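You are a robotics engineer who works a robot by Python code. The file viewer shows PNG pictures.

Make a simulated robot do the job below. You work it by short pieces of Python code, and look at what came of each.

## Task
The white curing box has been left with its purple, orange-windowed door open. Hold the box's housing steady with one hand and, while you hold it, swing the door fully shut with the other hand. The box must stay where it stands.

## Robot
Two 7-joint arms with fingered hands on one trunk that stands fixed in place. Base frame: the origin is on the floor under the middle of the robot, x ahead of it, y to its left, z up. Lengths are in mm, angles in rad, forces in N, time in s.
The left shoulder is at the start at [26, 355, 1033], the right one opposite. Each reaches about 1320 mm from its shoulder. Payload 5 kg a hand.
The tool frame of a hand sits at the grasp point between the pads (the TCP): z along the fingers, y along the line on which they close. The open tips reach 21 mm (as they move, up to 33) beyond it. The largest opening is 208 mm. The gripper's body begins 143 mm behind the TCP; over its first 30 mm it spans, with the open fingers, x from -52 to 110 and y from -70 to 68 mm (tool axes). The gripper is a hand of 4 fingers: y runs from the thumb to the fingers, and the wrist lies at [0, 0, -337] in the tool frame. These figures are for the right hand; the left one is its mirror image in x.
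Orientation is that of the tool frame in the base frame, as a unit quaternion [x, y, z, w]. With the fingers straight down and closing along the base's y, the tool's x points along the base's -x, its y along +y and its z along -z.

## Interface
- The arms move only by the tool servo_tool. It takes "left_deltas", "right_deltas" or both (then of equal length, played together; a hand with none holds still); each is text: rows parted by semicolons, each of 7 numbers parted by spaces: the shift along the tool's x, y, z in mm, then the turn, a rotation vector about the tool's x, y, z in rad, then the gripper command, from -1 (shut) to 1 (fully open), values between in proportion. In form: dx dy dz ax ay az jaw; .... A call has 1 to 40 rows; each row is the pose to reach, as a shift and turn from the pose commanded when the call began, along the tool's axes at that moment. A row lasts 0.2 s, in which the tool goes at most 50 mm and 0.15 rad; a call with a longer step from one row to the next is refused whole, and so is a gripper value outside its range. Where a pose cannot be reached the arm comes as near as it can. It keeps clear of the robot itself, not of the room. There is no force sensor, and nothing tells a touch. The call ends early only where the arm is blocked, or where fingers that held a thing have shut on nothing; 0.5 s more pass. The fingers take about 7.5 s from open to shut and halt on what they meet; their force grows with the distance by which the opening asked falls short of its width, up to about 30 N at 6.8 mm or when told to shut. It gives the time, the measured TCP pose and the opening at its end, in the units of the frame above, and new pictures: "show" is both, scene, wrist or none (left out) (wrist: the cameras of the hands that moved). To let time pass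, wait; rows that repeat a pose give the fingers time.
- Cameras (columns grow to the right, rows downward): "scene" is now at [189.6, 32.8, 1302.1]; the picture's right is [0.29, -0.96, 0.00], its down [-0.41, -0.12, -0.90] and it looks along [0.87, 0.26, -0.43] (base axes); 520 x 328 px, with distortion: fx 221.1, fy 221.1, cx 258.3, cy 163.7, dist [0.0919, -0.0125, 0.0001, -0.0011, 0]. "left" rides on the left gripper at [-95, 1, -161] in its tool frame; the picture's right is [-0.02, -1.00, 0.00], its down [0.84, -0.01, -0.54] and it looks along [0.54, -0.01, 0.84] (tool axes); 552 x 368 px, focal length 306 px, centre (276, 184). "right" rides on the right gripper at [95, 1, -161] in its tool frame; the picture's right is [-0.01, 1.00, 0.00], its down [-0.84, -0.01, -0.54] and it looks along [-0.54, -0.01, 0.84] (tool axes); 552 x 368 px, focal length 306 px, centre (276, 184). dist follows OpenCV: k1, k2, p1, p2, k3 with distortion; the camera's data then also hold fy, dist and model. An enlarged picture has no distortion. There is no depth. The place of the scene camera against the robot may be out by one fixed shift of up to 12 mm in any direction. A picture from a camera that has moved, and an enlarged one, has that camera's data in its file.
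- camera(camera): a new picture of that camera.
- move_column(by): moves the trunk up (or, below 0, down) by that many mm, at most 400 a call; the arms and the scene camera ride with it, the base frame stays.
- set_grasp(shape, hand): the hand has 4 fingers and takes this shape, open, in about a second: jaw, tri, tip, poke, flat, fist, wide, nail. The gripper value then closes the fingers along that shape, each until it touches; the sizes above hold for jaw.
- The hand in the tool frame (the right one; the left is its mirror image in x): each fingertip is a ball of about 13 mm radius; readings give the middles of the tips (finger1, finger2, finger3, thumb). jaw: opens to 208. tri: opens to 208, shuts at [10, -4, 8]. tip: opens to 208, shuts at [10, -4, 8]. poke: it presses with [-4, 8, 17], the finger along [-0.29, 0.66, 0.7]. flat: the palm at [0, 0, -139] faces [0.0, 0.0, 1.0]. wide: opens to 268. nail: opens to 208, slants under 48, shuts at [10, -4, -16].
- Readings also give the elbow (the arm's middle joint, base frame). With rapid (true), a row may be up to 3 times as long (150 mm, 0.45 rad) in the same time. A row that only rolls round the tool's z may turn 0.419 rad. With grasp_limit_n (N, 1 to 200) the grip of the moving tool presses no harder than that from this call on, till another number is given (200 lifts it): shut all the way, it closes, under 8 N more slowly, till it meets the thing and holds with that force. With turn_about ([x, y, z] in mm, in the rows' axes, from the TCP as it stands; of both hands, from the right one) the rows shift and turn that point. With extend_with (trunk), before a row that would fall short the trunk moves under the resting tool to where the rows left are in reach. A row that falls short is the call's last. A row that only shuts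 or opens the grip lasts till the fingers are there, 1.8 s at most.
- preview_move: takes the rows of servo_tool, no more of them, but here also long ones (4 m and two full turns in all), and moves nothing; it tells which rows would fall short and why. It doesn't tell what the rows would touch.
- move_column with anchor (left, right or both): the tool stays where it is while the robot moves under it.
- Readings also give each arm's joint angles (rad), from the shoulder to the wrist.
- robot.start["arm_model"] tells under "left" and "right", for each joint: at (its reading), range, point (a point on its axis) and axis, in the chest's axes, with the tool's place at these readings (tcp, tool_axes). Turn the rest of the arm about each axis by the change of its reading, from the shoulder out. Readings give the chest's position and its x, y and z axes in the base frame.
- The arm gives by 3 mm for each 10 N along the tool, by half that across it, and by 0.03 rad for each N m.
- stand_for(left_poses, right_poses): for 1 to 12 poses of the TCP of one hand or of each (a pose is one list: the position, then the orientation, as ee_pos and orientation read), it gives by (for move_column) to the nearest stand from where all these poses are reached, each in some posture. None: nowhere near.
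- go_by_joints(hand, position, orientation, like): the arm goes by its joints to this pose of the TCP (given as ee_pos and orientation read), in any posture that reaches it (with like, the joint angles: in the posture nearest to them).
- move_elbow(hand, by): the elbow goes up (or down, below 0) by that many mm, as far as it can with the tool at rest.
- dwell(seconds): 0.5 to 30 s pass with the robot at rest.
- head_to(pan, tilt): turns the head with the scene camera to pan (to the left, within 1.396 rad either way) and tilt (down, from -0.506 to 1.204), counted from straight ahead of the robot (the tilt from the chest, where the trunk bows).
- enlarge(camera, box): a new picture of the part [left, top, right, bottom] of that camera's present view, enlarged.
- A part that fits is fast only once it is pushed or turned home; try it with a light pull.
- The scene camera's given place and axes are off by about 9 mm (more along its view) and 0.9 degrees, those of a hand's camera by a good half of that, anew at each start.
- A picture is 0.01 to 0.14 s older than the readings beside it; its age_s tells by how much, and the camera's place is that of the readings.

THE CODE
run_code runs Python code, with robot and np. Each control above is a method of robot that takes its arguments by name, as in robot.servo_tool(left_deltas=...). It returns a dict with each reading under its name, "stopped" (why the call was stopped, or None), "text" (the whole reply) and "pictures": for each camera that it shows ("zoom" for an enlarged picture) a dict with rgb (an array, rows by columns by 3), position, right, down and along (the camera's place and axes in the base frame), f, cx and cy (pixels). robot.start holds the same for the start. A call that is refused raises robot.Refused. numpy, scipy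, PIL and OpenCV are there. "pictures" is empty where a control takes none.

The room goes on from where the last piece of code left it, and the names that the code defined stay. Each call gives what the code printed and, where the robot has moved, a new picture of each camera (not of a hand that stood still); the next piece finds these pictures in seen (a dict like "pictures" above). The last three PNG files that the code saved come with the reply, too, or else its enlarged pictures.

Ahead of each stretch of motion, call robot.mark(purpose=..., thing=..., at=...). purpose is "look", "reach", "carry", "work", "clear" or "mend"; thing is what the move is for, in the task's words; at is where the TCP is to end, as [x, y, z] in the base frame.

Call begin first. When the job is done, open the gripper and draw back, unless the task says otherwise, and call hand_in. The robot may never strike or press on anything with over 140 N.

Request:
begin()

```text
The code runs in /workdir/runs/start0.
t: 0.0
left_ee_pos: [403.6, 541.0, 1043.1]
left_orientation: [-0.22, 0.976, 0.0, 0.0]
left_opening: 207.6
left_shape: jaw
left_fingertips: [[-29.0, 117.1, 7.9], [29.1, 116.8, 8.0], [29.1, -116.9, 8.4], [-29.2, -117.2, 8.2]]
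left_joint angles: [0.173, 2.047, 0.379, 2.119, -0.881, 1.731, -0.463]
left_elbow: [20.2, 800.6, 1281.7]
right_ee_pos: [674.3, 0.2, 986.9]
right_orientation: [-0.22, 0.975, 0.0, 0.0]
right_opening: 208.0
right_shape: jaw
right_fingertips: [[29.0, 116.5, 9.7], [-28.4, 115.5, 9.1], [-29.2, -116.0, 8.4], [28.9, -117.3, 8.0]]
right_joint angles: [1.815, 0.182, -1.281, 1.408, -1.396, 1.925, 2.416]
right_elbow: [516.3, -413.3, 1156.1]
trunk travel left (down, up): [-412.0, 209.0]
chest position: [5.6, -0.4, 1034.2]
chest axes: [[0.9998, 0.0, -0.0222], [0.0, 1.0, 0.0], [0.0222, 0.0, 0.9998]]
head pan, tilt: [0.29, 0.442]
at 0 s; pictures: scene, right, left
```

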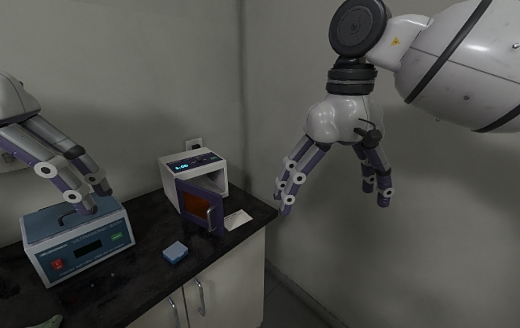

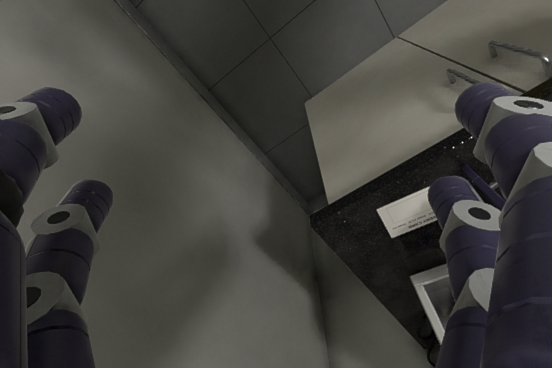

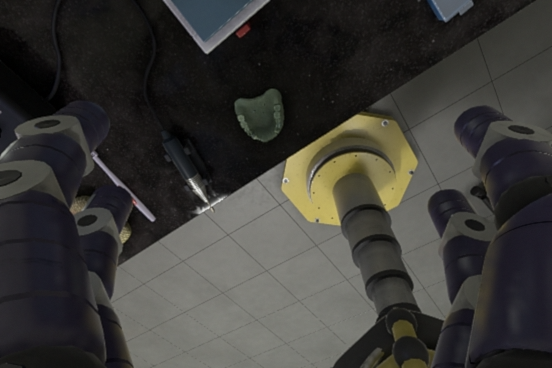

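```python
import numpy as np, json
from PIL import Image
S=robot.start
print(S.keys())
for k,v in S['pictures'].items():
    print(k,{a:b for a,b in v.items() if a!='rgb'})
print(json.dumps(S['arm_model'],default=str)[:4000])
z=robot.enlarge(camera='scene',box=[140,125,290,245])
print({a:b for a,b in z['pictures']['zoom'].items() if a!='rgb'}, z['pictures']['zoom']['rgb'].shape)
Z1=z['pictures']['zoom']
Image.fromarray(Z1['rgb']).save('z1.png')
```

```text
dict_keys(['stopped', 'text', 't', 'left_ee_pos', 'left_orientation', 'left_opening', 'left_shape', 'left_fingertips', 'left_joint angles', 'left_elbow', 'right_ee_pos', 'right_orientation', 'right_opening', 'right_shape', 'right_fingertips', 'right_joint angles', 'right_elbow', 'trunk travel left (down, up)', 'chest position', 'chest axes', 'head pan, tilt', 'pictures', 'arm_model'])
scene {'position': array([ 189.6,   32.8, 1302.1]), 'right': array([ 0.2863, -0.9581,  0.    ]), 'down': array([-0.4096, -0.1224, -0.904 ]), 'along': array([ 0.8662,  0.2588, -0.4275]), 'f': 221.1, 'cx': 258.3, 'cy': 163.7, 'fy': 221.1, 'dist': array([ 0.0919, -0.0125,  0.0001, -0.0011,  0.    ]), 'model': 'radial', 'age_s': 0.116}
right {'position': array([ 590.5,  -40.5, 1148. ]), 'right': array([-0.4154,  0.9097, -0.0011]), 'down': array([0.7659, 0.3503, 0.5392]), 'along': array([ 0.4908,  0.2232, -0.8422]), 'f': 305.6, 'cx': 276.0, 'cy': 184.0, 'age_s': 0.134}
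left {'position': array([ 488.4,  582.1, 1203.7]), 'right': array([ 4.44e-01, -8.96e-01, -2.00e-04]), 'down': array([-0.7558, -0.3746,  0.5371]), 'along': array([-0.4813, -0.2384, -0.8435]), 'f': 305.6, 'cx': 276.0, 'cy': 184.0, 'age_s': 0.138}
{"left": {"at": [0.17261, 2.04692, 0.37804, 2.11918, -0.88104, 1.73067, -0.46216], "range": [[-1.15192, 2.96706], [-0.40143, 2.56563], [-2.56563, 2.56563], [0.03491, 2.51327], [-2.86234, 2.86234], [-2.00713, 2.00713], [-3.00197, 3.00197]], "point": [[20.0, 268.6, 0.0], [20.0, 355.3, 0.0], [8.0, 491.2, 69.0], [11.9, 802.0, 248.0], [142.6, 735.4, 298.3], [390.2, 541.0, 354.8], [391.5, 541.0, 299.8]], "axis": [[0.0, -1.0, 0.0], [0.9851, 0.0, 0.1717], [0.0787, -0.8888, -0.4515], [0.5055, 0.4259, -0.7504], [-0.7742, 0.6077, -0.1766], [0.6154, 0.7881, 0.0138], [-0.0224, 0.0, 0.9997]], "slides": [false, false, false, false, false, false, false], "tcp": [397.8, 541.0, 17.7], "tool_axes": [[-0.9022, -0.4309, -0.0202], [-0.4308, 0.9024, -0.0096], [0.0224, 0.0, -0.9997]]}, "right": {"at": [1.81532, 0.18099, -1.2816, 1.40848, -1.39626, 1.92527, 2.41623], "range": [[-1.15192, 2.96706], [-0.40143, 2.56563], [-2.56563, 2.56563], [0.03491, 2.51327], [-2.86234, 2.86234], [-2.00713, 2.00713], [-3.00197, 3.00197]], "point": [[20.0, -268.6, 0.0], [20.0, -355.3, 0.0], [165.9, -382.8, 36.4], [510.1, -412.0, 133.2], [582.3, -288.6, 193.1], [662.7, -0.3, 305.9], [663.9, -0.3, 250.9]], "axis": [[0.0, -1.0, 0.0], [0.242, 0.0, -0.9703], [0.9544, -0.18, 0.2381], [-0.2818, -0.2806, 0.9175], [0.2514, 0.9013, 0.3528], [-0.9608, 0.2763, -0.0213], [0.0221, 0.0, -0.9998]], "slides": [false, false, false, false, false, false, false], "tcp": [670.2, -0.3, -31.1], "tool_axes": [[-0.9022, -0.4309, -0.02], [-0.4308, 0.9024, -0.0096], [0.0221, 0.0, -0.9998]]}}
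{'position': array([ 189.6,   32.8, 1302.1]), 'right': array([ 0.2863, -0.9581,  0.    ]), 'down': array([-0.4096, -0.1224, -0.904 ]), 'along': array([ 0.8662,  0.2588, -0.4275]), 'f': 609.6, 'cx': 375.2, 'cy': 106.1, 'age_s': 0.116} (327, 520, 3)
at 0 s; pictures: z1.png
```

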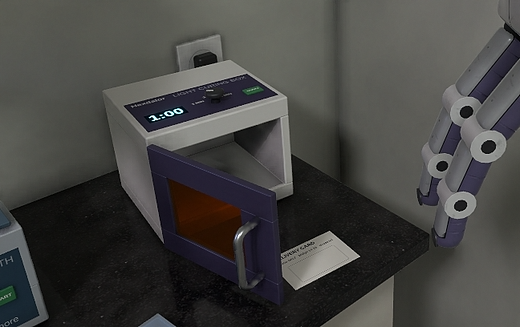

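```python
def zoom(cam,box,name,scale=2):
    z=robot.enlarge(camera=cam,box=box)['pictures']['zoom']
    im=Image.fromarray(z['rgb']); im=im.resize((im.width*scale,im.height*scale),Image.LANCZOS); im.save(name)
    print({a:b for a,b in z.items() if a!='rgb'}, z['rgb'].shape)
    return z
Z2=zoom('scene',[150,138,237,193],'z2.png')
Z3=zoom('scene',[155,175,260,241],'z3.png')
Z4=zoom('right',[300,130,552,368],'z4.png')
```

```text
{'position': array([ 189.6,   32.8, 1302.1]), 'right': array([ 0.2863, -0.9581,  0.    ]), 'down': array([-0.4096, -0.1224, -0.904 ]), 'along': array([ 0.8662,  0.2588, -0.4275]), 'f': 1318.1, 'cx': 638.9, 'cy': 152.9, 'age_s': 0.116} (327, 520, 3)
{'position': array([ 189.6,   32.8, 1302.1]), 'right': array([ 0.2863, -0.9581,  0.    ]), 'down': array([-0.4096, -0.1224, -0.904 ]), 'along': array([ 0.8662,  0.2588, -0.4275]), 'f': 1107.2, 'cx': 509.1, 'cy': -55.5, 'age_s': 0.116} (327, 520, 3)
{'position': array([ 590.5,  -40.5, 1148. ]), 'right': array([-0.4154,  0.9097, -0.0011]), 'down': array([0.7659, 0.3503, 0.5392]), 'along': array([ 0.4908,  0.2232, -0.8422]), 'f': 472.5, 'cx': 125.2, 'cy': 83.5, 'age_s': 0.134} (368, 552, 3)
at 0 s; pictures: z2.png, z3.png, z4.png
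```

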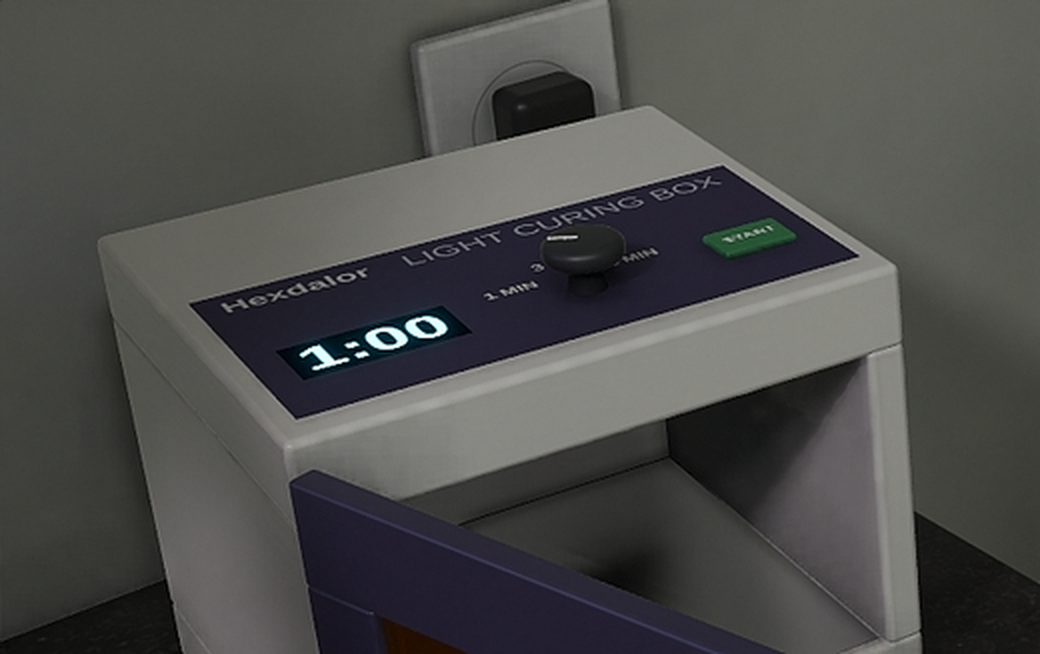

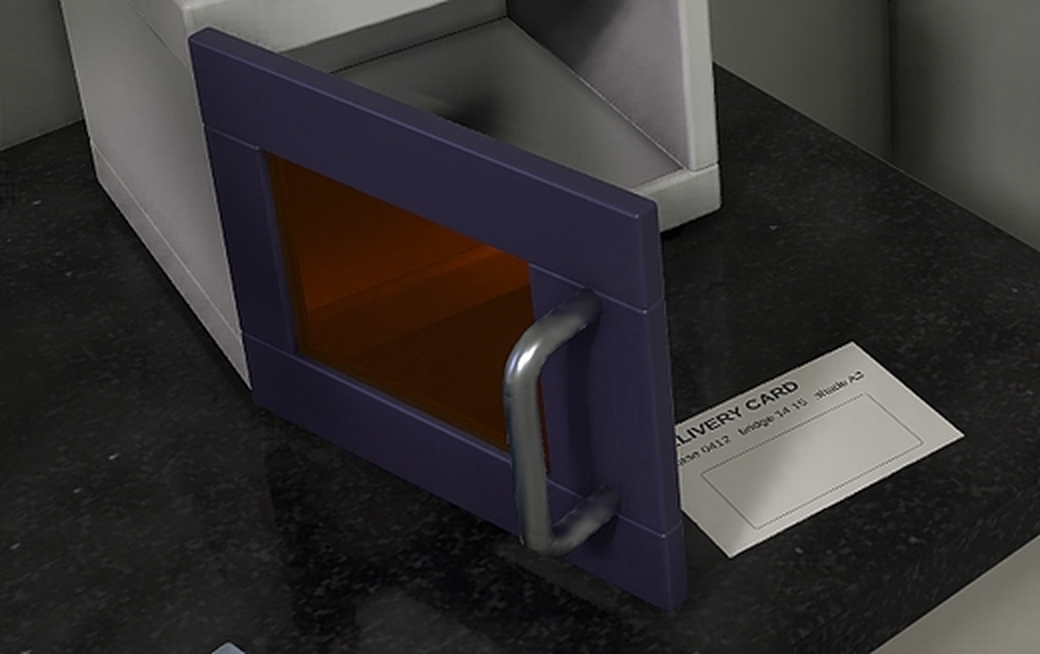

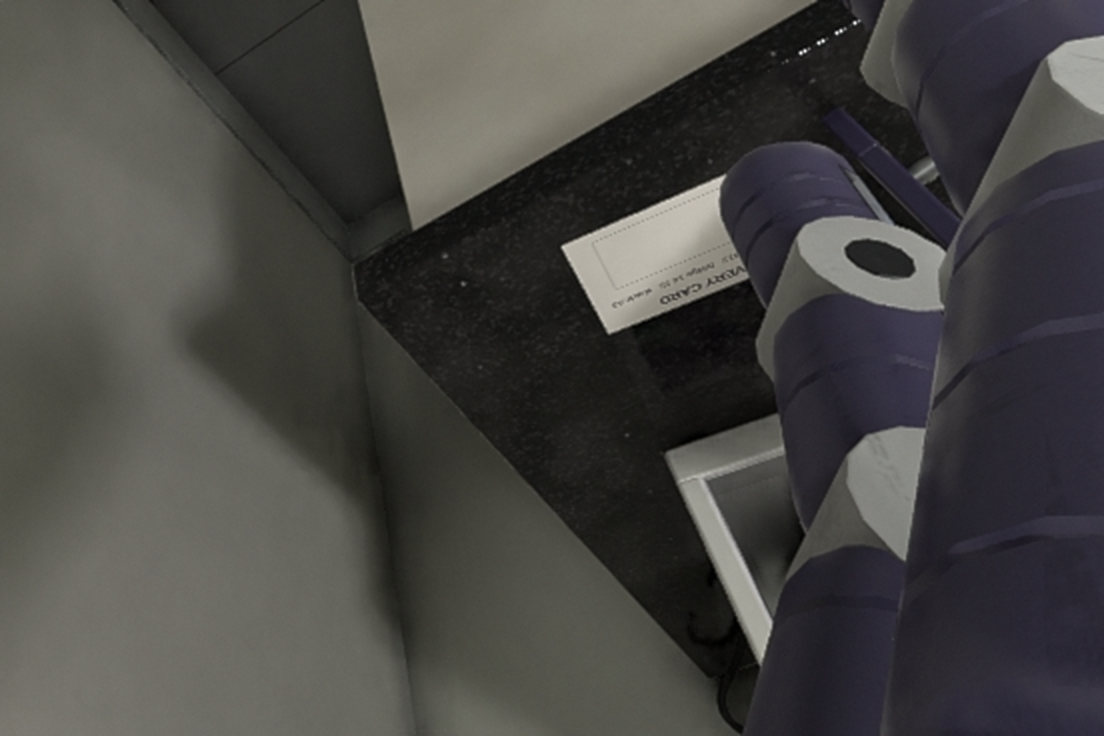

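```python
def ray(c,u,v,s=1):
    u=(u+0.5)/s-0.5; v=(v+0.5)/s-0.5
    if 'dist' in c:
        import cv2
        K=np.array([[c['f'],0,c['cx']],[0,c['fy'],c['cy']],[0,0,1]])
        x,y=cv2.undistortPoints(np.array([[[u,v]]],float),K,c['dist'])[0,0]
    else:
        x=(u-c['cx'])/c['f']; y=(v-c['cy'])/c['f']
    d=c['right']*x+c['down']*y+c['along']
    return np.array(c['position'],float), d/np.linalg.norm(d)
def tri(*rs):
    A=np.zeros((3,3));b=np.zeros(3)
    for p,d in rs:
        M=np.eye(3)-np.outer(d,d);A+=M;b+=M@p
    X=np.linalg.solve(A,b)
    return X.round(1),[round(float(np.linalg.norm(np.cross(X-p,d))),1) for p,d in rs]
def onz(r,z):
    p,d=r; return (p+d*(z-p[2])/d[2]).round(1)
for n,a,b in [('card far right',(853,342),(609,333)),('card near right',(964,435),(561,246)),('box FRB',(720,206),(665,453)),('door in bottom',(686,600),(824,118)),('door out bottom',(672,612),(841,108))]:
    print(n,tri(ray(Z3,*a,2),ray(Z4,*b,2)))
print('counter corner',tri(ray(Z1,429,235),ray(Z4,358,300,2)))
```

```text
card far right (array([831.5, 285.5, 775.4]), [10.4, 10.4])
card near right (array([791.9, 227.4, 776.4]), [10.0, 10.0])
box FRB (array([893.6, 368.3, 780.5]), [11.4, 11.4])
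door in bottom (array([677.3, 284.5, 787. ]), [9.2, 9.2])
door out bottom (array([669.8, 285.9, 788.7]), [8.9, 8.9])
counter corner (array([864.9, 151.2, 775.5]), [9.0, 9.0])
at 0 s; pictures: none, as the robot has not moved
```

```python
zc=777
pts={'BLB':(Z3,98,183),'FLB':(Z3,250,392),'FRB':(Z3,720,206),'doorHingeBot':(Z3,254,403),'doorFreeBot':(Z3,672,612)}
for k,(c,u,v) in pts.items(): print(k,onz(ray(c,u,v,2),zc))
for zt in (900,915,930,945):
    T=[onz(ray(Z2,u,v,2),zt) for u,v in [(98,240),(652,105),(896,264),(288,444)]]
    print(zt,T,[np.linalg.norm(T[i]-T[(i+1)%4]).round(1) for i in range(4)])
sc=S['pictures']['scene']
for uv in [(277,212),(127,327),(0,250),(165,187)]:
    print(uv,onz(ray(sc,*uv),zc))
Z5=zoom('scene',[260,130,410,225],'z5.png')
Z6=zoom('scene',[0,135,150,230],'z6.png')
Z7=zoom('scene',[0,170,250,328],'z7.png')
```

```text
BLB [854.3 647.7 777. ]
FLB [748.9 500.6 777. ]
FRB [915.  382.3 777. ]
doorHingeBot [743.7 495.4 777. ]
doorFreeBot [689.5 300.9 777. ]
900 [array([933. , 719.1, 900. ]), array([1120. ,  588.9,  900. ]), array([998.9, 422. , 900. ]), array([814.1, 551.5, 900. ])] [np.float64(227.9), np.float64(206.2), np.float64(225.7), np.float64(205.5)]
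915 [array([905.3, 693.5, 915. ]), array([1085.3,  568.2,  915. ]), array([968.7, 407.4, 915. ]), array([790.8, 532.1, 915. ])] [np.float64(219.3), np.float64(198.6), np.float64(217.3), np.float64(197.9)]
930 [array([877.5, 667.9, 930. ]), array([1050.6,  547.4,  930. ]), array([938.5, 392.9, 930. ]), array([767.5, 512.8, 930. ])] [np.float64(210.9), np.float64(190.9), np.float64(208.8), np.float64(190.1)]
945 [array([849.8, 642.3, 945. ]), array([1015.9,  526.7,  945. ]), array([908.4, 378.4, 945. ]), array([744.2, 493.4, 945. ])] [np.float64(202.4), np.float64(183.2), np.float64(200.5), np.float64(182.5)]
(277, 212) [863.8 160.3 777. ]
(127, 327) [400.5 385.1 777. ]
(0, 250) [481.6 897.8 777. ]
(165, 187) [900.  681.1 777. ]
{'position': array([ 189.6,   32.8, 1302.1]), 'right': array([ 0.2863, -0.9581,  0.    ]), 'down': array([-0.4096, -0.1224, -0.904 ]), 'along': array([ 0.8662,  0.2588, -0.4275]), 'f': 766.2, 'cx': 3.2, 'cy': 116.4, 'age_s': 0.116} (327, 520, 3)
{'position': array([ 189.6,   32.8, 1302.1]), 'right': array([ 0.2863, -0.9581,  0.    ]), 'down': array([-0.4096, -0.1224, -0.904 ]), 'along': array([ 0.8662,  0.2588, -0.4275]), 'f': 782.4, 'cx': 864.3, 'cy': 99.2, 'age_s': 0.116} (327, 520, 3)
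{'position': array([ 189.6,   32.8, 1302.1]), 'right': array([ 0.2863, -0.9581,  0.    ]), 'down': array([-0.4096, -0.1224, -0.904 ]), 'along': array([ 0.8662,  0.2588, -0.4275]), 'f': 477.3, 'cx': 523.6, 'cy': -12.5, 'age_s': 0.116} (327, 520, 3)
at 0 s; pictures: z5.png, z6.png, z7.png
```

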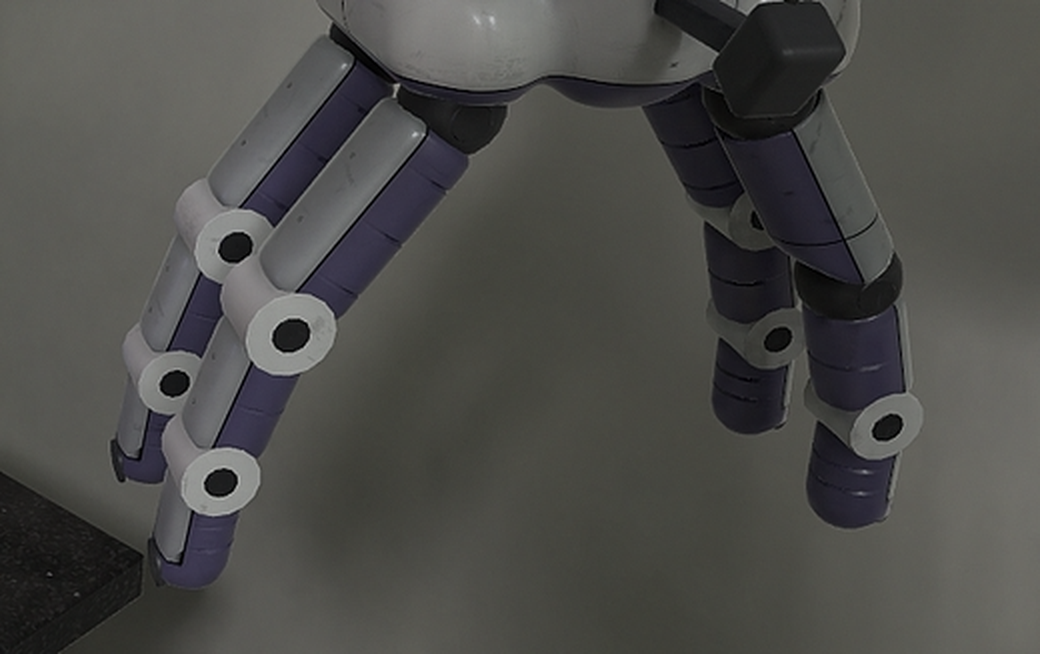

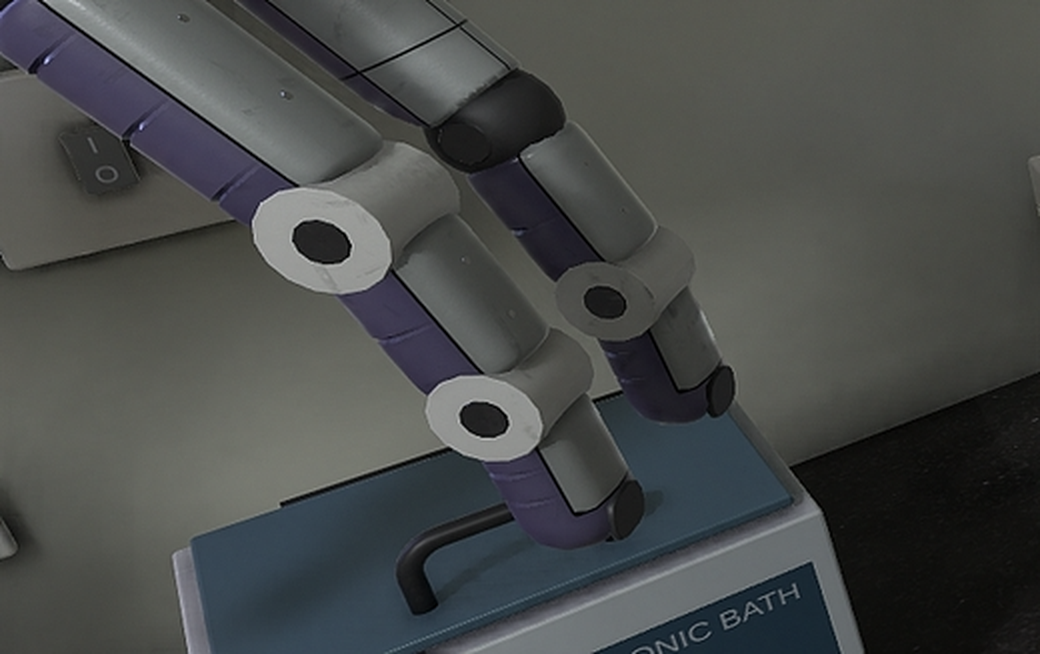

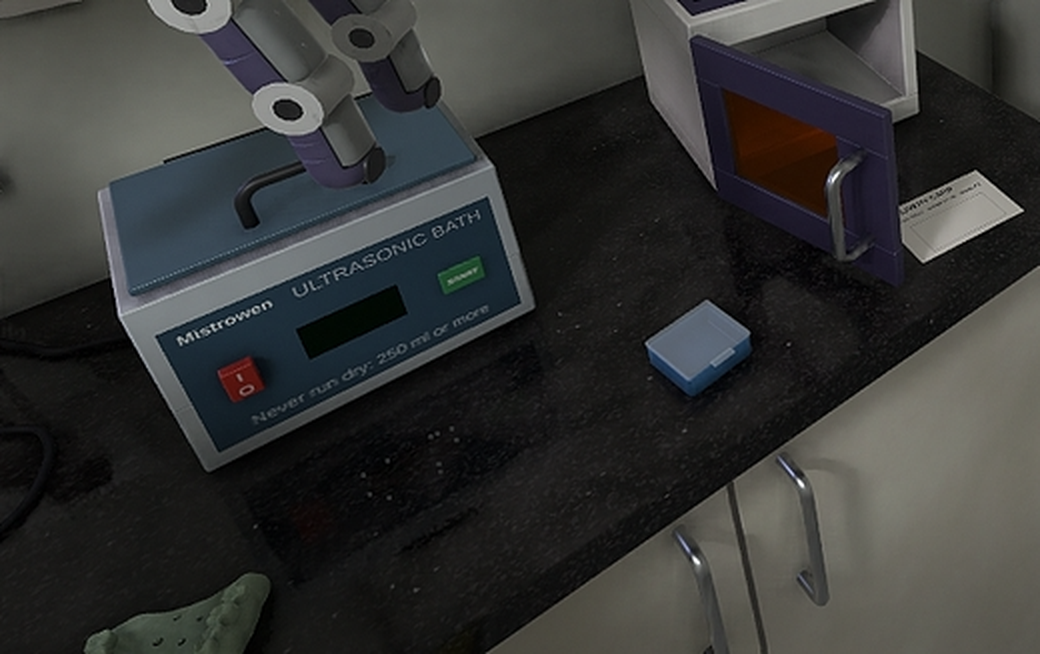

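```python
from scipy.spatial.transform import Rotation as Rot
from PIL import ImageDraw
def proj(c,X,s=1):
    d=np.array(X)-c['position']; z=d@c['along']
    u=c['cx']+c['f']*(d@c['right'])/z; v=c['cy']+c['f']*(d@c['down'])/z
    return np.array([(u+0.5)*s-0.5,(v+0.5)*s-0.5]),z
def tips(st,h):
    R=Rot.from_quat(st[h+'_orientation']);return R.apply(np.array(st[h+'_fingertips']))+np.array(st[h+'_ee_pos'])
print(S['left_orientation'],S['right_orientation'])
def draw_tips(c,P,name,s=2):
    im=Image.fromarray(c['rgb']); im=im.resize((im.width*s,im.height*s),Image.LANCZOS)
    im=im.point(lambda x:int(255*(x/255)**0.6)); d=ImageDraw.Draw(im)
    for X in P:
        uv,z=proj(c,X,s); r=13*c['f']*s/z; print(X.round(1),uv.round(1),round(r,1))
        d.ellipse([uv[0]-r,uv[1]-r,uv[0]+r,uv[1]+r],outline='red')
    im.save(name)
draw_tips(Z5,tips(S,'right'),'a.png');draw_tips(Z6,tips(S,'left'),'b.png');draw_tips(S['pictures']['right'],tips(S,'right'),'c.png')
```

```text
[-0.22, 0.976, 0.0, 0.0] [-0.22, 0.975, 0.0, 0.0]
[598.1  93.  977.2] [185.7 592.2] 39.2
[650.4 116.7 977.8] [148.  491.3] 35.6
[750.5 -92.  978.5] [732.3 435.4] 33.7
[ 698.6 -118.1  978.9] [830.9 523.3] 36.9
[ 379.6  659.2 1035.2] [-208.6  507.1] 46.2
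[ 327.2  634.  1035.1] [-430.   647.2] 52.3
[ 427.5  422.9 1034.7] [593.8 557.5] 48.3
[ 480.3  447.7 1034.9] [690.2 436. ] 43.0
[598.1  93.  977.2] [960.7 232.2] 44.8
[650.4 116.7 977.8] [900.5 395.4] 38.2
[750.5 -92.  978.5] [222.9 406.6] 37.9
[ 698.6 -118.1  978.9] [156.7 246.3] 44.6
at 0 s; pictures: a.png, b.png, c.png
```

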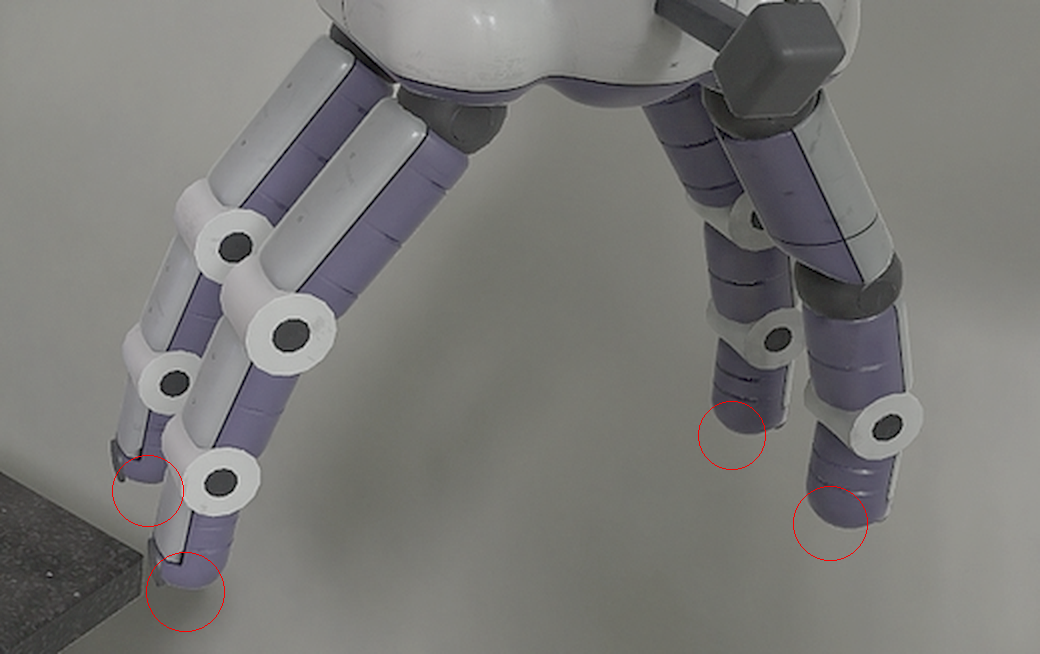

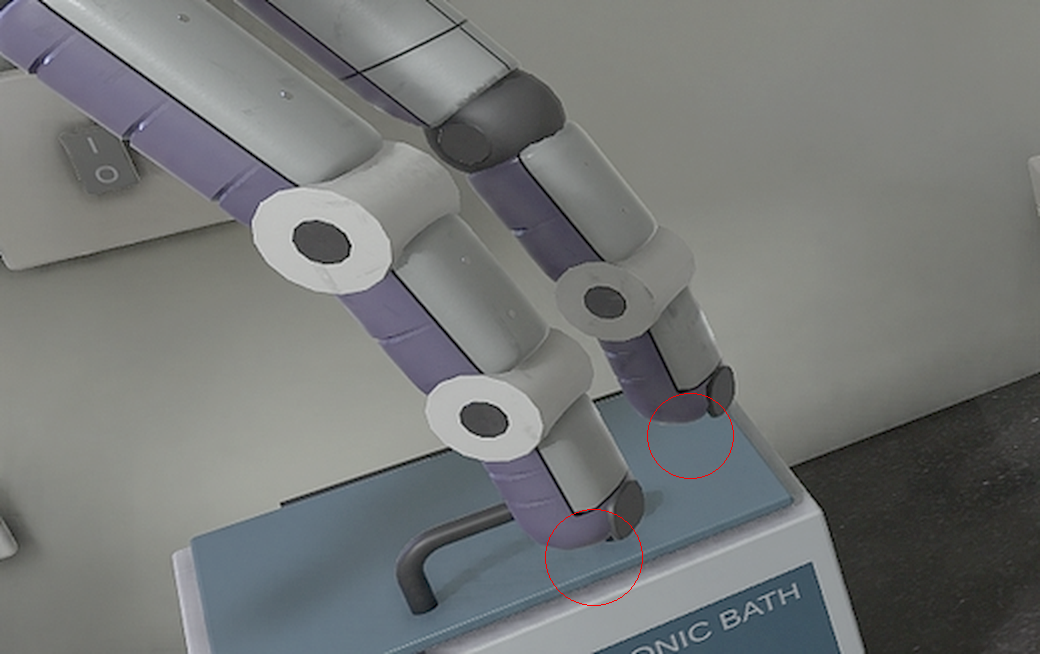

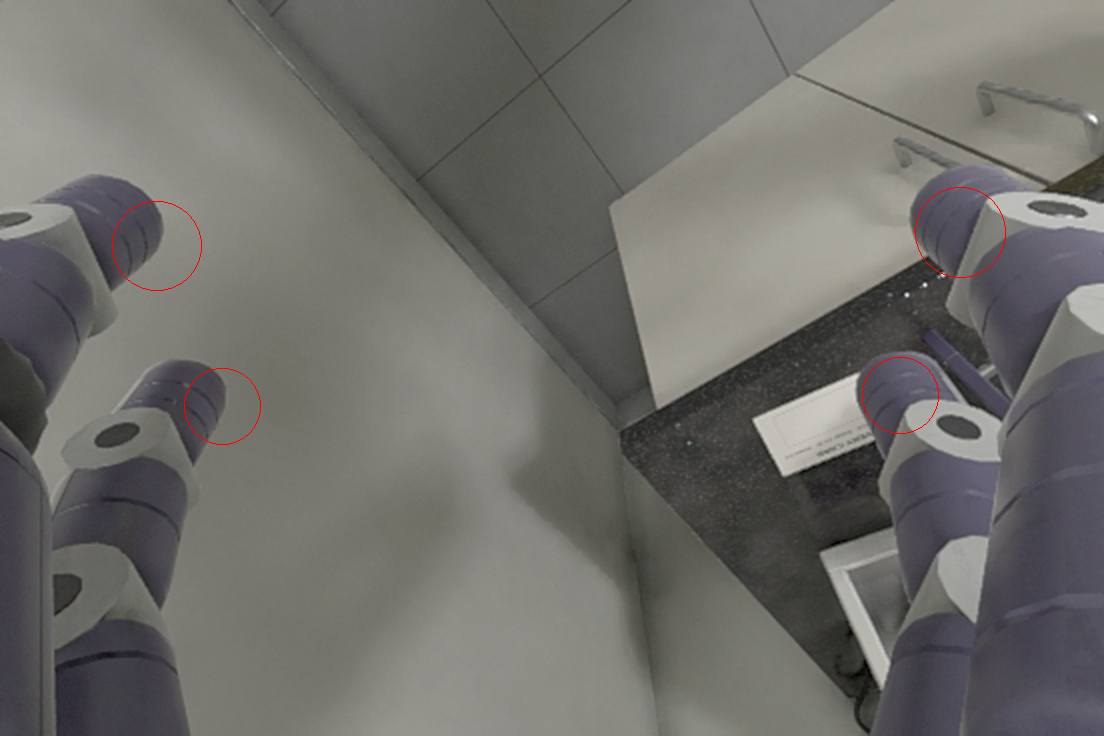

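```python
draw_tips(S['pictures']['left'],tips(S,'left'),'a.png')
def zoomg(cam,box,name,scale=2,g=0.6):
    z=robot.enlarge(camera=cam,box=box)['pictures']['zoom']
    im=Image.fromarray(z['rgb']); im=im.resize((im.width*scale,im.height*scale),Image.LANCZOS).point(lambda x:int(255*(x/255)**g)); im.save(name)
    return z
Z8=zoomg('scene',[0,0,520,328],'b.png')
Z9=zoomg('scene',[140,190,360,328],'c.png')
```

```text
[ 379.6  659.2 1035.2] [145.1 239.7] 45.1
[ 327.2  634.  1035.1] [204.6 403.4] 38.3
[ 427.5  422.9 1034.7] [889.2 411.9] 37.9
[ 480.3  447.7 1034.9] [953.  251.5] 44.6
at 0 s; pictures: a.png, b.png, c.png
```

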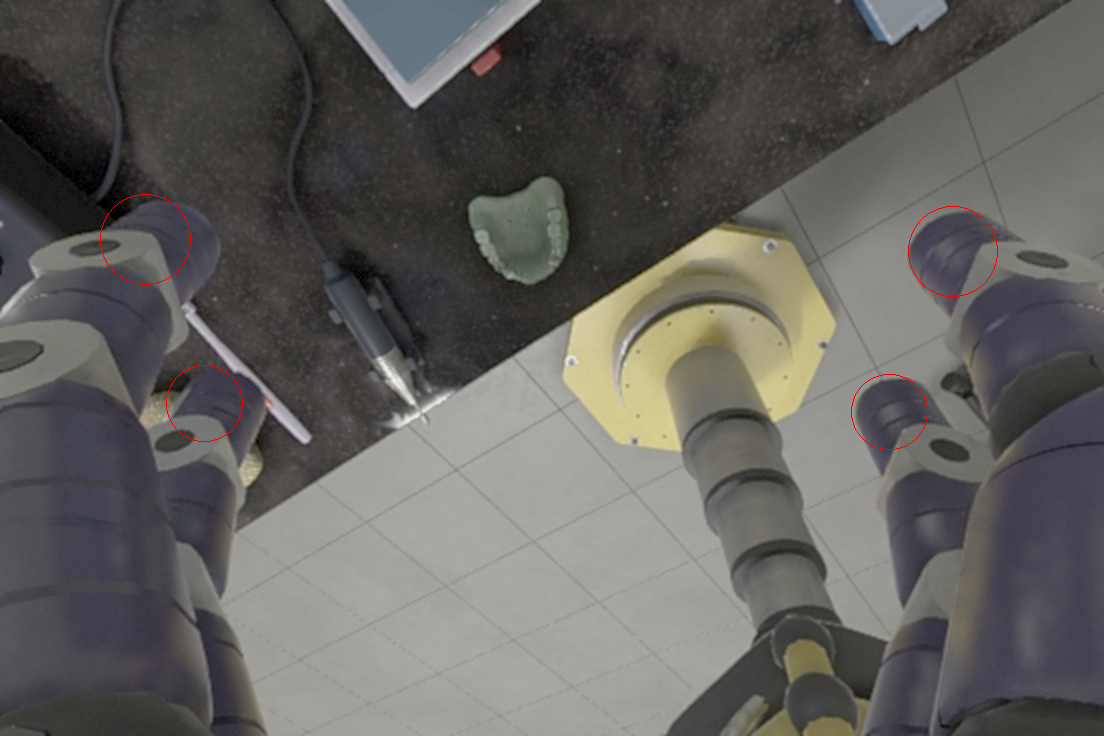

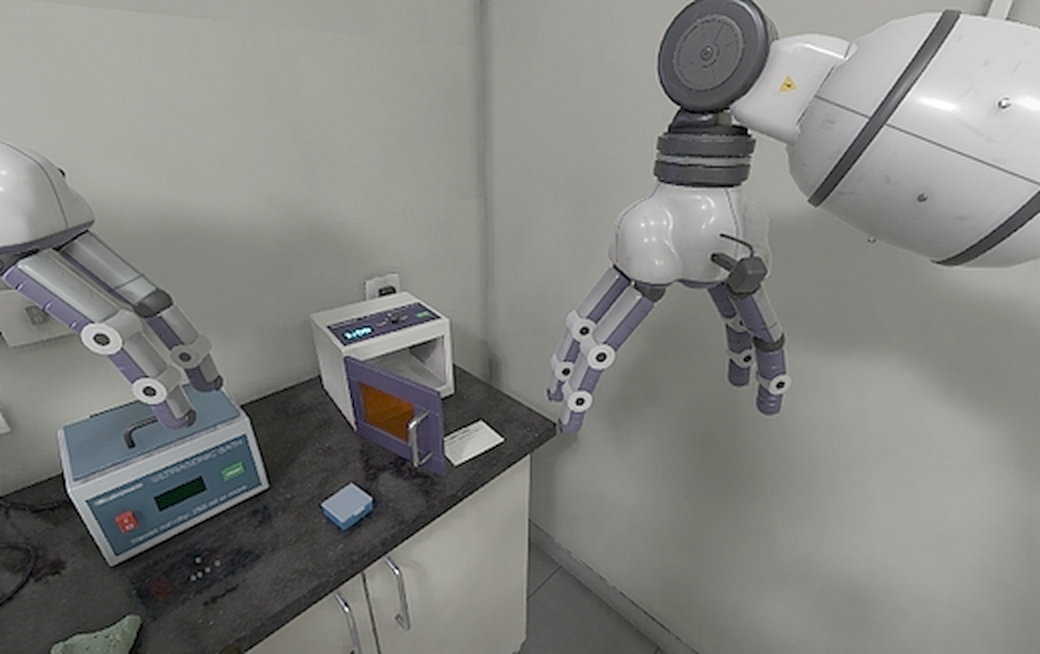

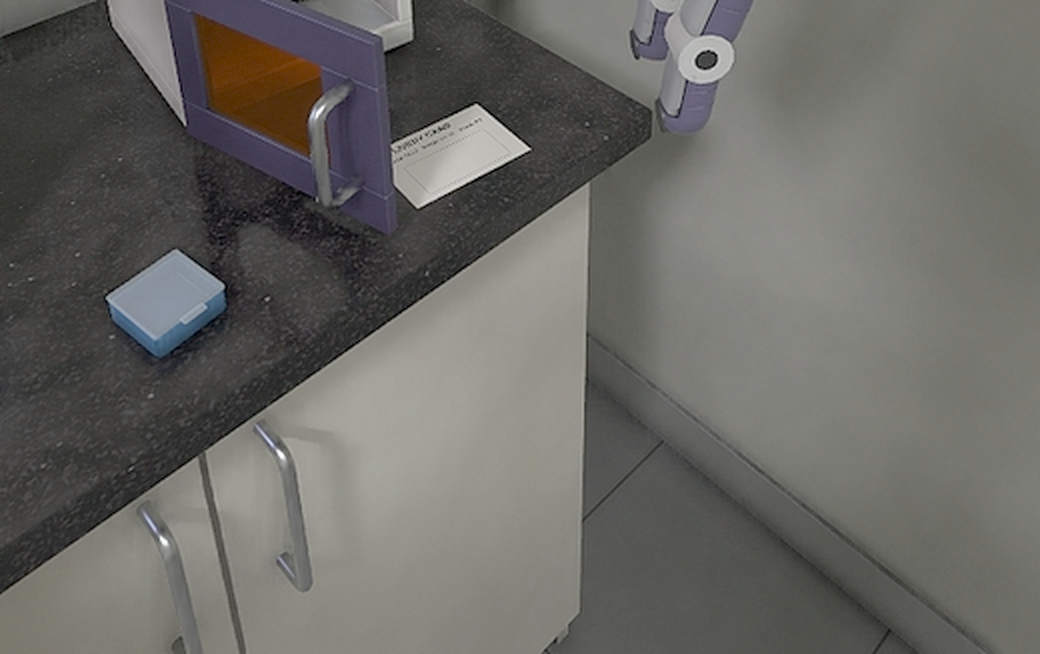

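```python
from scipy.optimize import least_squares
Lc=S['pictures']['left'];Rc=S['pictures']['right']
def corr(c,e):
    # e: 3 shift + 3 rot, in camera's own axes
    M=np.stack([c['right'],c['down'],c['along']],1)
    M2=M@Rot.from_rotvec(e[3:]).as_matrix()
    o=dict(c);o['position']=np.array(c['position'])+M@e[:3];o['right'],o['down'],o['along']=M2.T
    return o
tr=tips(S,'right');tl=tips(S,'left')
known=[('s',Z5,tr[0],(191,551),5),('s',Z5,tr[1],(148,449),6),('s',Z5,tr[2],(748,399),5),('s',Z5,tr[3],(846,489),5),
('s',Z6,tl[2],(570,497),7),('s',Z6,tl[3],(674,377),7),
('r',Rc,tr[0],(964,213),6),('r',Rc,tr[1],(900,390),6),('r',Rc,tr[2],(182,398),6),('r',Rc,tr[3],(109,220),6),
('l',Lc,tl[0],(167,246),6),('l',Lc,tl[1],(222,408),6),('l',Lc,tl[2],(898,414),6),('l',Lc,tl[3],(962,257),6)]
free={'c1':[('s',Z3,(853,342)),('r',Z4,(609,333))],'c2':[('s',Z3,(964,435)),('r',Z4,(561,246))],
'cab':[('s',Z9,(580,613)),('r',Rc,(609,208))],'t1':[('s',Z9,(664,441)),('r',Rc,(531,306))],'t2':[('s',Z9,(890,630)),('r',Rc,(417,180))],
'cc':[('s',Z9,(651,107)),('r',Z4,(358,300))],'ccb':[('s',Z9,(651,135)),('r',Z4,(354,263))],
'blue':[('s',Z9,(156,339)),('l',Lc,(891,43))],'bath':[('s',Z7,(122,316)),('l',Lc,(413,107))]}
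fk=list(free)
X0=np.concatenate([tri(*[ray(c,*uv,2) for _,c,uv in free[k]])[0] for k in fk])
def boxpts(b):
    x,y,yaw,W,D,H,zc,hx,hy,ang,L,T,z0,z1=b
    u=np.array([np.cos(yaw),np.sin(yaw),0]);v=np.array([-u[1],u[0],0]);w=np.array([0,0,1.]);o=np.array([x,y,zc])
    P={'FLB':o,'FRB':o+W*u,'BLB':o+D*v,'FLT':o+H*w,'FRT':o+W*u+H*w,'BLT':o+D*v+H*w,'BRT':o+W*u+D*v+H*w}
    h=o+hx*u+hy*v; a=np.cos(ang)*u-np.sin(ang)*v; n=-np.sin(ang)*u-np.cos(ang)*v
    P.update(dHTi=h+z1*w,dHTo=h+z1*w+T*n,dFTi=h+z1*w+L*a,dFTo=h+z1*w+L*a+T*n,dFBi=h+z0*w+L*a,dFBo=h+z0*w+L*a+T*n,dHBo=h+z0*w+T*n)
    return P
bobs=[('s',Z2,'BLT',(96,238)),('s',Z2,'BRT',(653,104)),('s',Z2,'FRT',(898,264)),('s',Z2,'FLT',(287,446)),
('s',Z3,'BLB',(98,183)),('s',Z3,'FLB',(251,393)),('s',Z3,'FRB',(721,207)),('r',Z4,'FRB',(665,453)),
('s',Z3,'dHTo',(189,39)),('s',Z3,'dHTi',(207,27)),('s',Z3,'dFTo',(639,214)),('s',Z3,'dFTi',(657,202)),('s',Z3,'dFBo',(672,612)),('s',Z3,'dFBi',(686,600)),('s',Z3,'dHBo',(254,403)),
('r',Z4,'dFBi',(824,118)),('r',Z4,'dFBo',(841,108))]
def res(p):
    E={'s':p[:6],'r':p[6:12],'l':p[12:18]};b=p[18:32];X=p[32:].reshape(-1,3);r=[]
    r+=list(E['s']/np.array([9,9,11,.011,.011,.011]));
    for k in 'rl': r+=list(E[k]/np.array([3,3,4,.006,.006,.006]))
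    for k,c,P,uv,s in known: r+=list((proj(corr(c,E[k]),P,2)[0]-uv)/s)
    for i,n in enumerate(fk):
        for k,c,uv in free[n]: r+=list((proj(corr(c,E[k]),X[i],2)[0]-uv)/2)
        if n in('c1','c2','cc'): r.append((X[i,2]-b[6])/0.7)
        if n in('t1','t2'): r.append(X[i,2]/3)
    P=boxpts(b)
    for k,c,n,uv in bobs: r+=list((proj(corr(c,E[k]),P[n],2)[0]-uv)/2)
    return np.array(r)
p0=np.concatenate([np.zeros(18),[749,500,-0.61,202,183,165,777,0,0,1.2,200,10,3,155],X0])
sol=least_squares(res,p0,x_scale='jac');p=sol.x
np.set_printoptions(precision=3,suppress=True,linewidth=150)
sd=np.sqrt(np.diag(np.linalg.inv(sol.jac.T@sol.jac)))
print(2*sol.cost,len(sol.fun)-len(p));print(p[:18].reshape(3,6));print(p[18:32]);print(sd[18:32]);print(dict(zip(fk,p[32:].reshape(-1,3).round(1))))
print(sol.fun.round(1))
for k,v in boxpts(p[18:32]).items(): print(k,v.round(1))
```

```text
45.91796785391433 62
[[-0.393  8.838  8.965 -0.014 -0.002 -0.012]
 [ 6.485  2.331 10.339 -0.005 -0.001 -0.005]
 [-2.754 -1.289 -2.106  0.001 -0.005  0.002]]
[737.612 492.235  -0.607 200.384 176.512 164.206 758.488   1.175 -17.946   1.215 192.362   7.471  11.504 163.886]
[2.774 2.569 0.005 1.135 1.701 0.961 2.758 0.878 2.401 0.005 1.333 0.506 1.72  1.872]
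{'c1': array([835.2, 291.9, 758.2]), 'c2': array([796.7, 234.2, 758.2]), 'cab': array([879.7, 206.2,  49.9]), 't1': array([1148.9,  166.2,    0.4]), 't2': array([ 995. , -128.9,   -0.1]), 'cc': array([872.7, 157.7, 758.4]), 'ccb': array([869.3, 155.9, 732.5]), 'blue': array([551.2, 383.8, 775.6]), 'bath': array([414.1, 623.3, 892. ])}
[-0.   1.   0.8 -1.3 -0.2 -1.1  2.2  0.8  2.6 -0.9 -0.2 -0.8 -0.9 -0.4 -0.5  0.1 -0.8  0.3 -0.4 -0.   0.6  0.2 -0.6  0.6 -0.2  0.3  0.7 -0.3  0.2
 -0.2  0.1  0.1 -0.1 -0.4  0.8 -0.3  0.2  0.8 -0.6  0.2 -0.4 -0.  -0.1  0.2 -0.1 -0.1  0.5 -0.4  0.7 -0.2 -0.3  0.6 -0.4  0.9 -0.1 -0.4 -0.1 -0.1
 -0.2 -0.2 -0.3  0.4 -0.5  0.5  0.1  0.1 -0.1  0.2 -0.1 -0.   0.9  0.4  0.6  0.4 -0.1  0.7  0.9  0.4  0.7  0.2 -0.2 -0.3  0.1 -0.5  0.   0.5 -0.4
  0.2  0.2 -0.1 -0.2 -0.5  0.3 -1.1 -0.1  0.1 -0.3  1.2  0.6 -0.8  0.2 -2.   0.3 -0.1 -1.  -0.1  0.2  0.4  0.5 -0.3  0.3 -0.5 -0.  -0.  -1.2  0.2
  0.7  0.3 -0.1 -0.8 -0.7]
FLB [737.6 492.2 758.5]
FRB [902.2 377.9 758.5]
BLB [838.3 637.2 758.5]
FLT [737.6 492.2 922.7]
FRT [902.2 377.9 922.7]
BLT [838.3 637.2 922.7]
BRT [1002.9  522.8  922.7]
dHTi [728.3 476.8 922.4]
dHTo [721.1 478.7 922.4]
dFTi [680.4 290.5 922.4]
dFTo [673.2 292.4 922.4]
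dFBi [680.4 290.5 770. ]
dFBo [673.2 292.4 770. ]
dHBo [721.1 478.7 770. ]
at 0 s; pictures: none, as the robot has not moved
```

```python
E={'s':p[:6],'r':p[6:12],'l':p[12:18]};B=p[18:32].copy()
def frame(B):
    yaw=B[2];u=np.array([np.cos(yaw),np.sin(yaw),0]);v=np.array([-u[1],u[0],0]);return np.array([B[0],B[1],0]),u,v,np.array([0,0,1.])
O,U,V,Wz=frame(B)
def tobox(X): return np.array([(X-O)@U,(X-O)@V,X[2]]).round(1)
def onplane(r,P,n):
    p_,d=r;return p_+d*((P-p_)@n)/(d@n)
cs=lambda c:corr(c,E['s'])
print('wall',[tobox(onz(ray(cs(c),*uv,2),B[6])) for c,uv in [(Z7,(0,316)),(Z7,(480,135)),(Z7,(640,76)),(Z3,(0,150))]])
print('wall r',tobox(onz(ray(corr(Z4,E['r']),708,677,2),B[6])))
print('knob base',tobox(onz(ray(cs(Z2),589,287,2),922.7)),'start',tobox(onz(ray(cs(Z2),750,240,2),924)))
kb=onz(ray(cs(Z2),589,287,2),922.7)
print('knob top',tobox(onplane(ray(cs(Z2),583,240,2),kb,V)))
print('panel',[tobox(onz(ray(cs(Z2),*uv,2),922.7)) for uv in [(190,303),(724,165),(860,257),(298,419)]])
P=boxpts(B);a=(P['dFTo']-P['dHTo']);a/=np.linalg.norm(a);n=np.array([a[1],-a[0],0]);print(a,n)
def todoor(X): d=X-P['dHTo'];return np.array([d@a,d@n,d[2]]).round(1)
for nm,uv in [('h top',(588,305)),('h bot',(607,503)),('win TL',(260,148)),('win TR',(528,263)),('win BL',(296,352))]:
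    print(nm,todoor(onplane(ray(cs(Z3),*uv,2),P['dHTo'],n)))
hm=onplane(ray(cs(Z3),588,305,2),P['dHTo'],n)
for uv in [(520,385),(537,520)]: print('bar',todoor(onplane(ray(cs(Z3),*uv,2),hm,a)))
Rr=Rot.from_quat(S['right_orientation']);pr=np.array(S['right_ee_pos'])
for uv,x in [((221,482),43),((291,335),43),((472,120),43),((174,383),-15),((236,247),-15),((888,426),43),((778,339),-15)]:
    X=onplane(ray(cs(Z5),*uv,2),pr+Rr.apply([x,0,0]),Rr.apply([1,0,0]));print(Rr.inv().apply(X-pr).round(1))
print('bath',[onz(ray(cs(Z7),*uv,2),892) for uv in [(122,316),(495,168),(98,190),(440,95)]])
print('blue',[onz(ray(cs(Z9),*uv,2),777) for uv in [(156,339),(106,296),(176,250),(226,288)]])
```

```text
wall [array([-460.7,  180.1,  758.5]), array([-144. ,  216.6,  758.5]), array([  6.6, 231.5, 758.5]), array([-25.5, 227.9, 758.5])]
wall r [244.5 256.6 758.5]
knob base [113.4  44.6 922.7] start [170.1  43.3 924. ]
knob top [113.3  44.6 939.3]
panel [array([  8.8, 109. , 922.7]), array([194.3, 108.2, 922.7]), array([193.8,  12.4, 922.7]), array([  8.6,  13.4, 922.7])]
[-0.249 -0.968  0.   ] [-0.968  0.249  0.   ]
h top [168.6   0.  -41.4]
h bot [ 168.9    0.  -118.5]
win TL [ 27.1   0.  -34. ]
win TR [145.2   0.  -34.9]
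win BL [  28.1    0.  -117.3]
bar [168.6  30.8 -50.7]
bar [ 168.6   30.1 -102.7]
[ 43.  112.3 -27. ]
[ 43.   94.7 -77.9]
[  43.    48.3 -143.9]
[-15.  112.7 -27.3]
[-15.   94.8 -78.1]
[  43.  -113.2  -28. ]
[ -15.  -111.4  -27.8]
bath [array([414.3, 622.7, 892. ]), array([578.5, 533. , 892. ]), array([483.6, 755.3, 892. ]), array([636.2, 640.5, 892. ])]
blue [array([550. , 382.9, 777. ]), array([568.1, 431.3, 777. ]), array([613.2, 413.3, 777. ]), array([595.5, 365.4, 777. ])]
at 0 s; pictures: none, as the robot has not moved
```

```python
from scipy.spatial.transform import Slerp
cmd={h:(np.array(S[h+'_ee_pos'],float),Rot.from_quat(S[h+'_orientation'])) for h in('left','right')}
def ori(az,tilt):
    f=np.array([np.cos(az),np.sin(az),0]);y=np.array([-f[1],f[0],0])
    z=np.sin(tilt)*f-np.cos(tilt)*Wz;x=np.cross(y,z)
    return Rot.from_matrix(np.stack([x,y,z],1))
def rows(h,path):
    p0,R0=cmd[h]
    return '; '.join(' '.join('%.4f'%x for x in [*R0.inv().apply(q-p0),*(R0.inv()*R).as_rotvec(),g]) for q,R,g in path)
ss=lambda t:t*t*(3-2*t)
def bez(ctrl,R0,R1,g0,g1,N,ease=ss):
    sl=Slerp([0,1],Rot.concatenate([R0,R1]));out=[]
    for i in range(1,N+1):
        t=ease(i/N);c=[np.array(x,float) for x in ctrl]
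        while len(c)>1:c=[(1-t)*c[j]+t*c[j+1] for j in range(len(c)-1)]
        out.append((c[0],sl(t),g0+(g1-g0)*i/N))
    return out
azV=np.arctan2(V[1],V[0])
RL=ori(azV,np.radians(8))
Lg=O+100.2*U+100*V+912*Wz
Lpre=Lg-75*RL.apply([0,0,1])
Lp1=bez([cmd['left'][0],Lpre+np.array([-90,0,65]),Lpre],cmd['left'][1],RL,1,0.85,18)
def pushpose(th,az,s=130,zt=900,gap=0,hx=1,hy=-8,T=7.5,tilt=np.radians(42)):
    a=np.cos(th)*U-np.sin(th)*V;n=-np.sin(th)*U-np.cos(th)*V
    R=ori(az,tilt);tp=R.apply([[-29,13,8],[-29,-13,8]]);mid=tp.mean(0)
    ex=mid@n-(tp@n).min()
    return O+hx*U+hy*V+s*a+(T+13+gap+ex)*n+zt*Wz-mid,R
Rs,RR=pushpose(1.215,np.radians(12),gap=95);Rs=Rs+np.array([0,-70,35])
Rp1=bez([cmd['right'][0],[560,130,980],Rs],cmd['right'][1],RR,-1,-1,18)
print(Lpre,Lg,Rs)
Rrest=[(*pushpose(th,np.radians(52-40*th/1.215)),-1) for th in np.linspace(1.3,0,12)]
Lrest=[(Lg,RL,0.85)]*12
for q in Rrest:print(q[0])
r=robot.preview_move(left_deltas=rows('left',Lp1+Lrest),right_deltas=rows('right',Rp1+Rrest));print(r['text'])
def hand_sph(q,R,half,h):
    sx=1 if h=='right' else -1;o=[]
    for x in(29,-29):
        for sy in(1,-1):
            for y,z in[(half+13,8),(max(half+10,35),-27),(max(half*0.85+8,58),-78),(max(half*.45+28,55),-110),(48,-144)]:o.append((x,sy*y,z,18))
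    o+=[(0,0,-185,80),(95*sx,0,-161,25),(0,0,-260,50),(0,0,-337,65)]
    o=np.array(o,float);return R.apply(o[:,:3])+q,o[:,3]
for i,(l,r_) in enumerate(zip(Lp1+Lrest,Rp1+Rrest)):
    A,ra=hand_sph(l[0],l[1],134 if i<18 else 100,'left');C,rc=hand_sph(r_[0],r_[1],104 if i<18 else 0,'right')
    d=(np.linalg.norm(A[:,None]-C[None],axis=2)-ra[:,None]-rc[None]).min()
    dp=np.array([P['dHTo']+a*s+n*k-Wz*zz for s in(0,50,100,150,195) for k in(0,36) for zz in (0,50,100)])
    print(i,round(d),round((np.linalg.norm(dp[:,None]-C[None],axis=2)-rc[None]).min()),round((A[:,2]-ra).min()),end=' | ')
```

```text
[871.004 508.607 986.27 ] [876.96  517.179 912.   ] [557.737 313.768 921.54 ]
[639.188 366.897 886.54 ]
[654.014 357.741 886.54 ]
[669.753 350.437 886.54 ]
[686.172 345.079 886.54 ]
[703.031 341.73  886.54 ]
[720.081 340.422 886.54 ]
[737.073 341.159 886.54 ]
[753.759 343.912 886.54 ]
[769.898 348.622 886.54 ]
[785.257 355.201 886.54 ]
[799.52  363.422 886.54 ]
[811.949 372.28  886.54 ]
right hand would fall short: row 13, 14, 15, 16, 17, 18, 19, 20, 21, 22, 23, 24, 25, 26 (row 13: the arm would meet the robot's body; short by 16.0 mm and 0.035 rad; another posture of the arm reaches the last pose; with extend_with the robot looks for a place from which the rows are in reach)
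left fingertips at the last pose, as now bent (base frame): [[798.0, 609.0, 908.0], [765.0, 562.0, 900.0], [958.0, 429.0, 900.0], [990.0, 476.0, 908.0]]
right fingertips at the last pose, as now bent (base frame): [[711.0, 431.0, 861.0], [737.0, 465.0, 900.0], [920.0, 322.0, 900.0], [894.0, 287.0, 862.0]]
0 302 162 1017 | 1 284 156 1017 | 2 256 148 1017 | 3 221 137 1017 | 4 190 123 1016 | 5 170 106 1014 | 6 167 90 1012 | 7 181 75 1008 | 8 208 64 1004 | 9 240 60 998 | 10 260 64 992 | 11 241 74 985 | 12 224 77 978 | 13 212 85 971 | 14 202 87 965 | 15 195 90 961 | 16 190 84 957 | 17 189 81 956 | 18 164 -8 882 | 19 164 -5 882 | 20 163 -11 882 | 21 161 -3 882 | 22 158 -9 882 | 23 153 -4 882 | 24 148 -8 882 | 25 143 -6 882 | 26 134 -4 882 | 27 117 -3 882 | 28 101 9 882 | 29 87 19 882 |
at 0 s; pictures: scene
```

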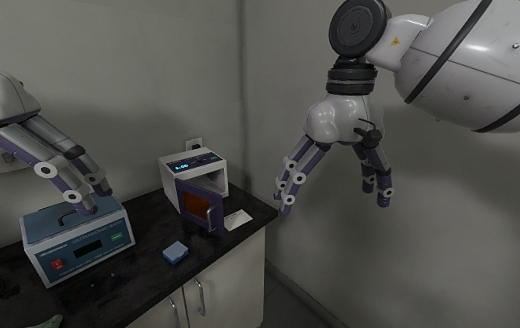

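```python
def ori2(az,tilt,azx):
    f=np.array([np.cos(az),np.sin(az),0]);z=np.sin(tilt)*f-np.cos(tilt)*Wz
    nn=-np.array([np.cos(azx),np.sin(azx),0]);y=np.cross(z,nn);y/=np.linalg.norm(y);x=np.cross(y,z)
    return Rot.from_matrix(np.stack([x,y,z],1))
rad=np.radians
for az,tl_ in [(30,20),(45,20),(45,30),(60,30),(45,42),(60,42),(45,55),(60,55),(70,35)]:
    R=ori2(rad(az),rad(tl_),rad(5))
    pth=bez([cmd['right'][0],[570,180,980],[600,380,900]],cmd['right'][1],R,-1,-1,18)
    r=robot.preview_move(left_deltas=rows('left',Lp1),right_deltas=rows('right',pth));print(az,tl_,(pth[-1][0]+R.apply([0,0,-337])).round(),r['text'].split('\n')[0][:200])
print(r.keys())
```

```text
30 20 [ 500.  322. 1217.] right hand would fall short: row 14, 15, 16, 17, 18 (row 14: the arm would meet the robot's body; short by 8.0 mm and 0.017 rad; no clear posture reaches the last pose from here; it does with the tool
45 20 [ 518.  298. 1217.] right hand would fall short: row 15, 16, 17, 18 (row 15: the arm would meet the robot's body; short by 8.0 mm and 0.017 rad; no clear posture reaches the last pose from here; it does with the tool tur
45 30 [ 481.  261. 1192.] right hand would fall short: row 14, 15, 16, 17, 18 (row 14: the arm would meet the robot's body; short by 11.0 mm and 0.017 rad; another posture of the arm reaches the last pose; with extend_with the
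60 30 [ 516.  234. 1192.] right hand would fall short: row 16, 17, 18 (row 16: the arm would meet the robot's body; short by 11.0 mm and 0.017 rad; another posture of the arm reaches the last pose; with extend_with the robot l
45 42 [ 441.  221. 1150.] right hand would fall short: row 14, 15, 16, 17, 18 (row 14: the arm would meet the robot's body; short by 28.0 mm and 0.052 rad; another posture of the arm reaches the last pose; with extend_with the
60 42 [ 487.  185. 1150.] right hand would fall short: row 15, 16, 17, 18 (row 15: the arm would meet the robot's body; short by 4.0 mm and 0.0 rad; another posture of the arm reaches the last pose; with extend_with the robot 
45 55 [ 405.  185. 1093.] right hand would fall short: row 13, 14, 15, 16, 17, 18 (row 13: the arm would meet the robot's body; short by 27.0 mm and 0.07 rad; another posture of the arm reaches the last pose; with extend_with 
60 55 [ 462.  141. 1093.] every row is in reach
70 35 [ 534.  198. 1176.] every row is in reach
dict_keys(['stopped', 'text', 'every row is in reach', 'left fingertips at the last pose, as now bent (base frame)', 'right fingertips at the last pose, as now bent (base frame)', 'pictures'])
at 0 s; pictures: scene
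```

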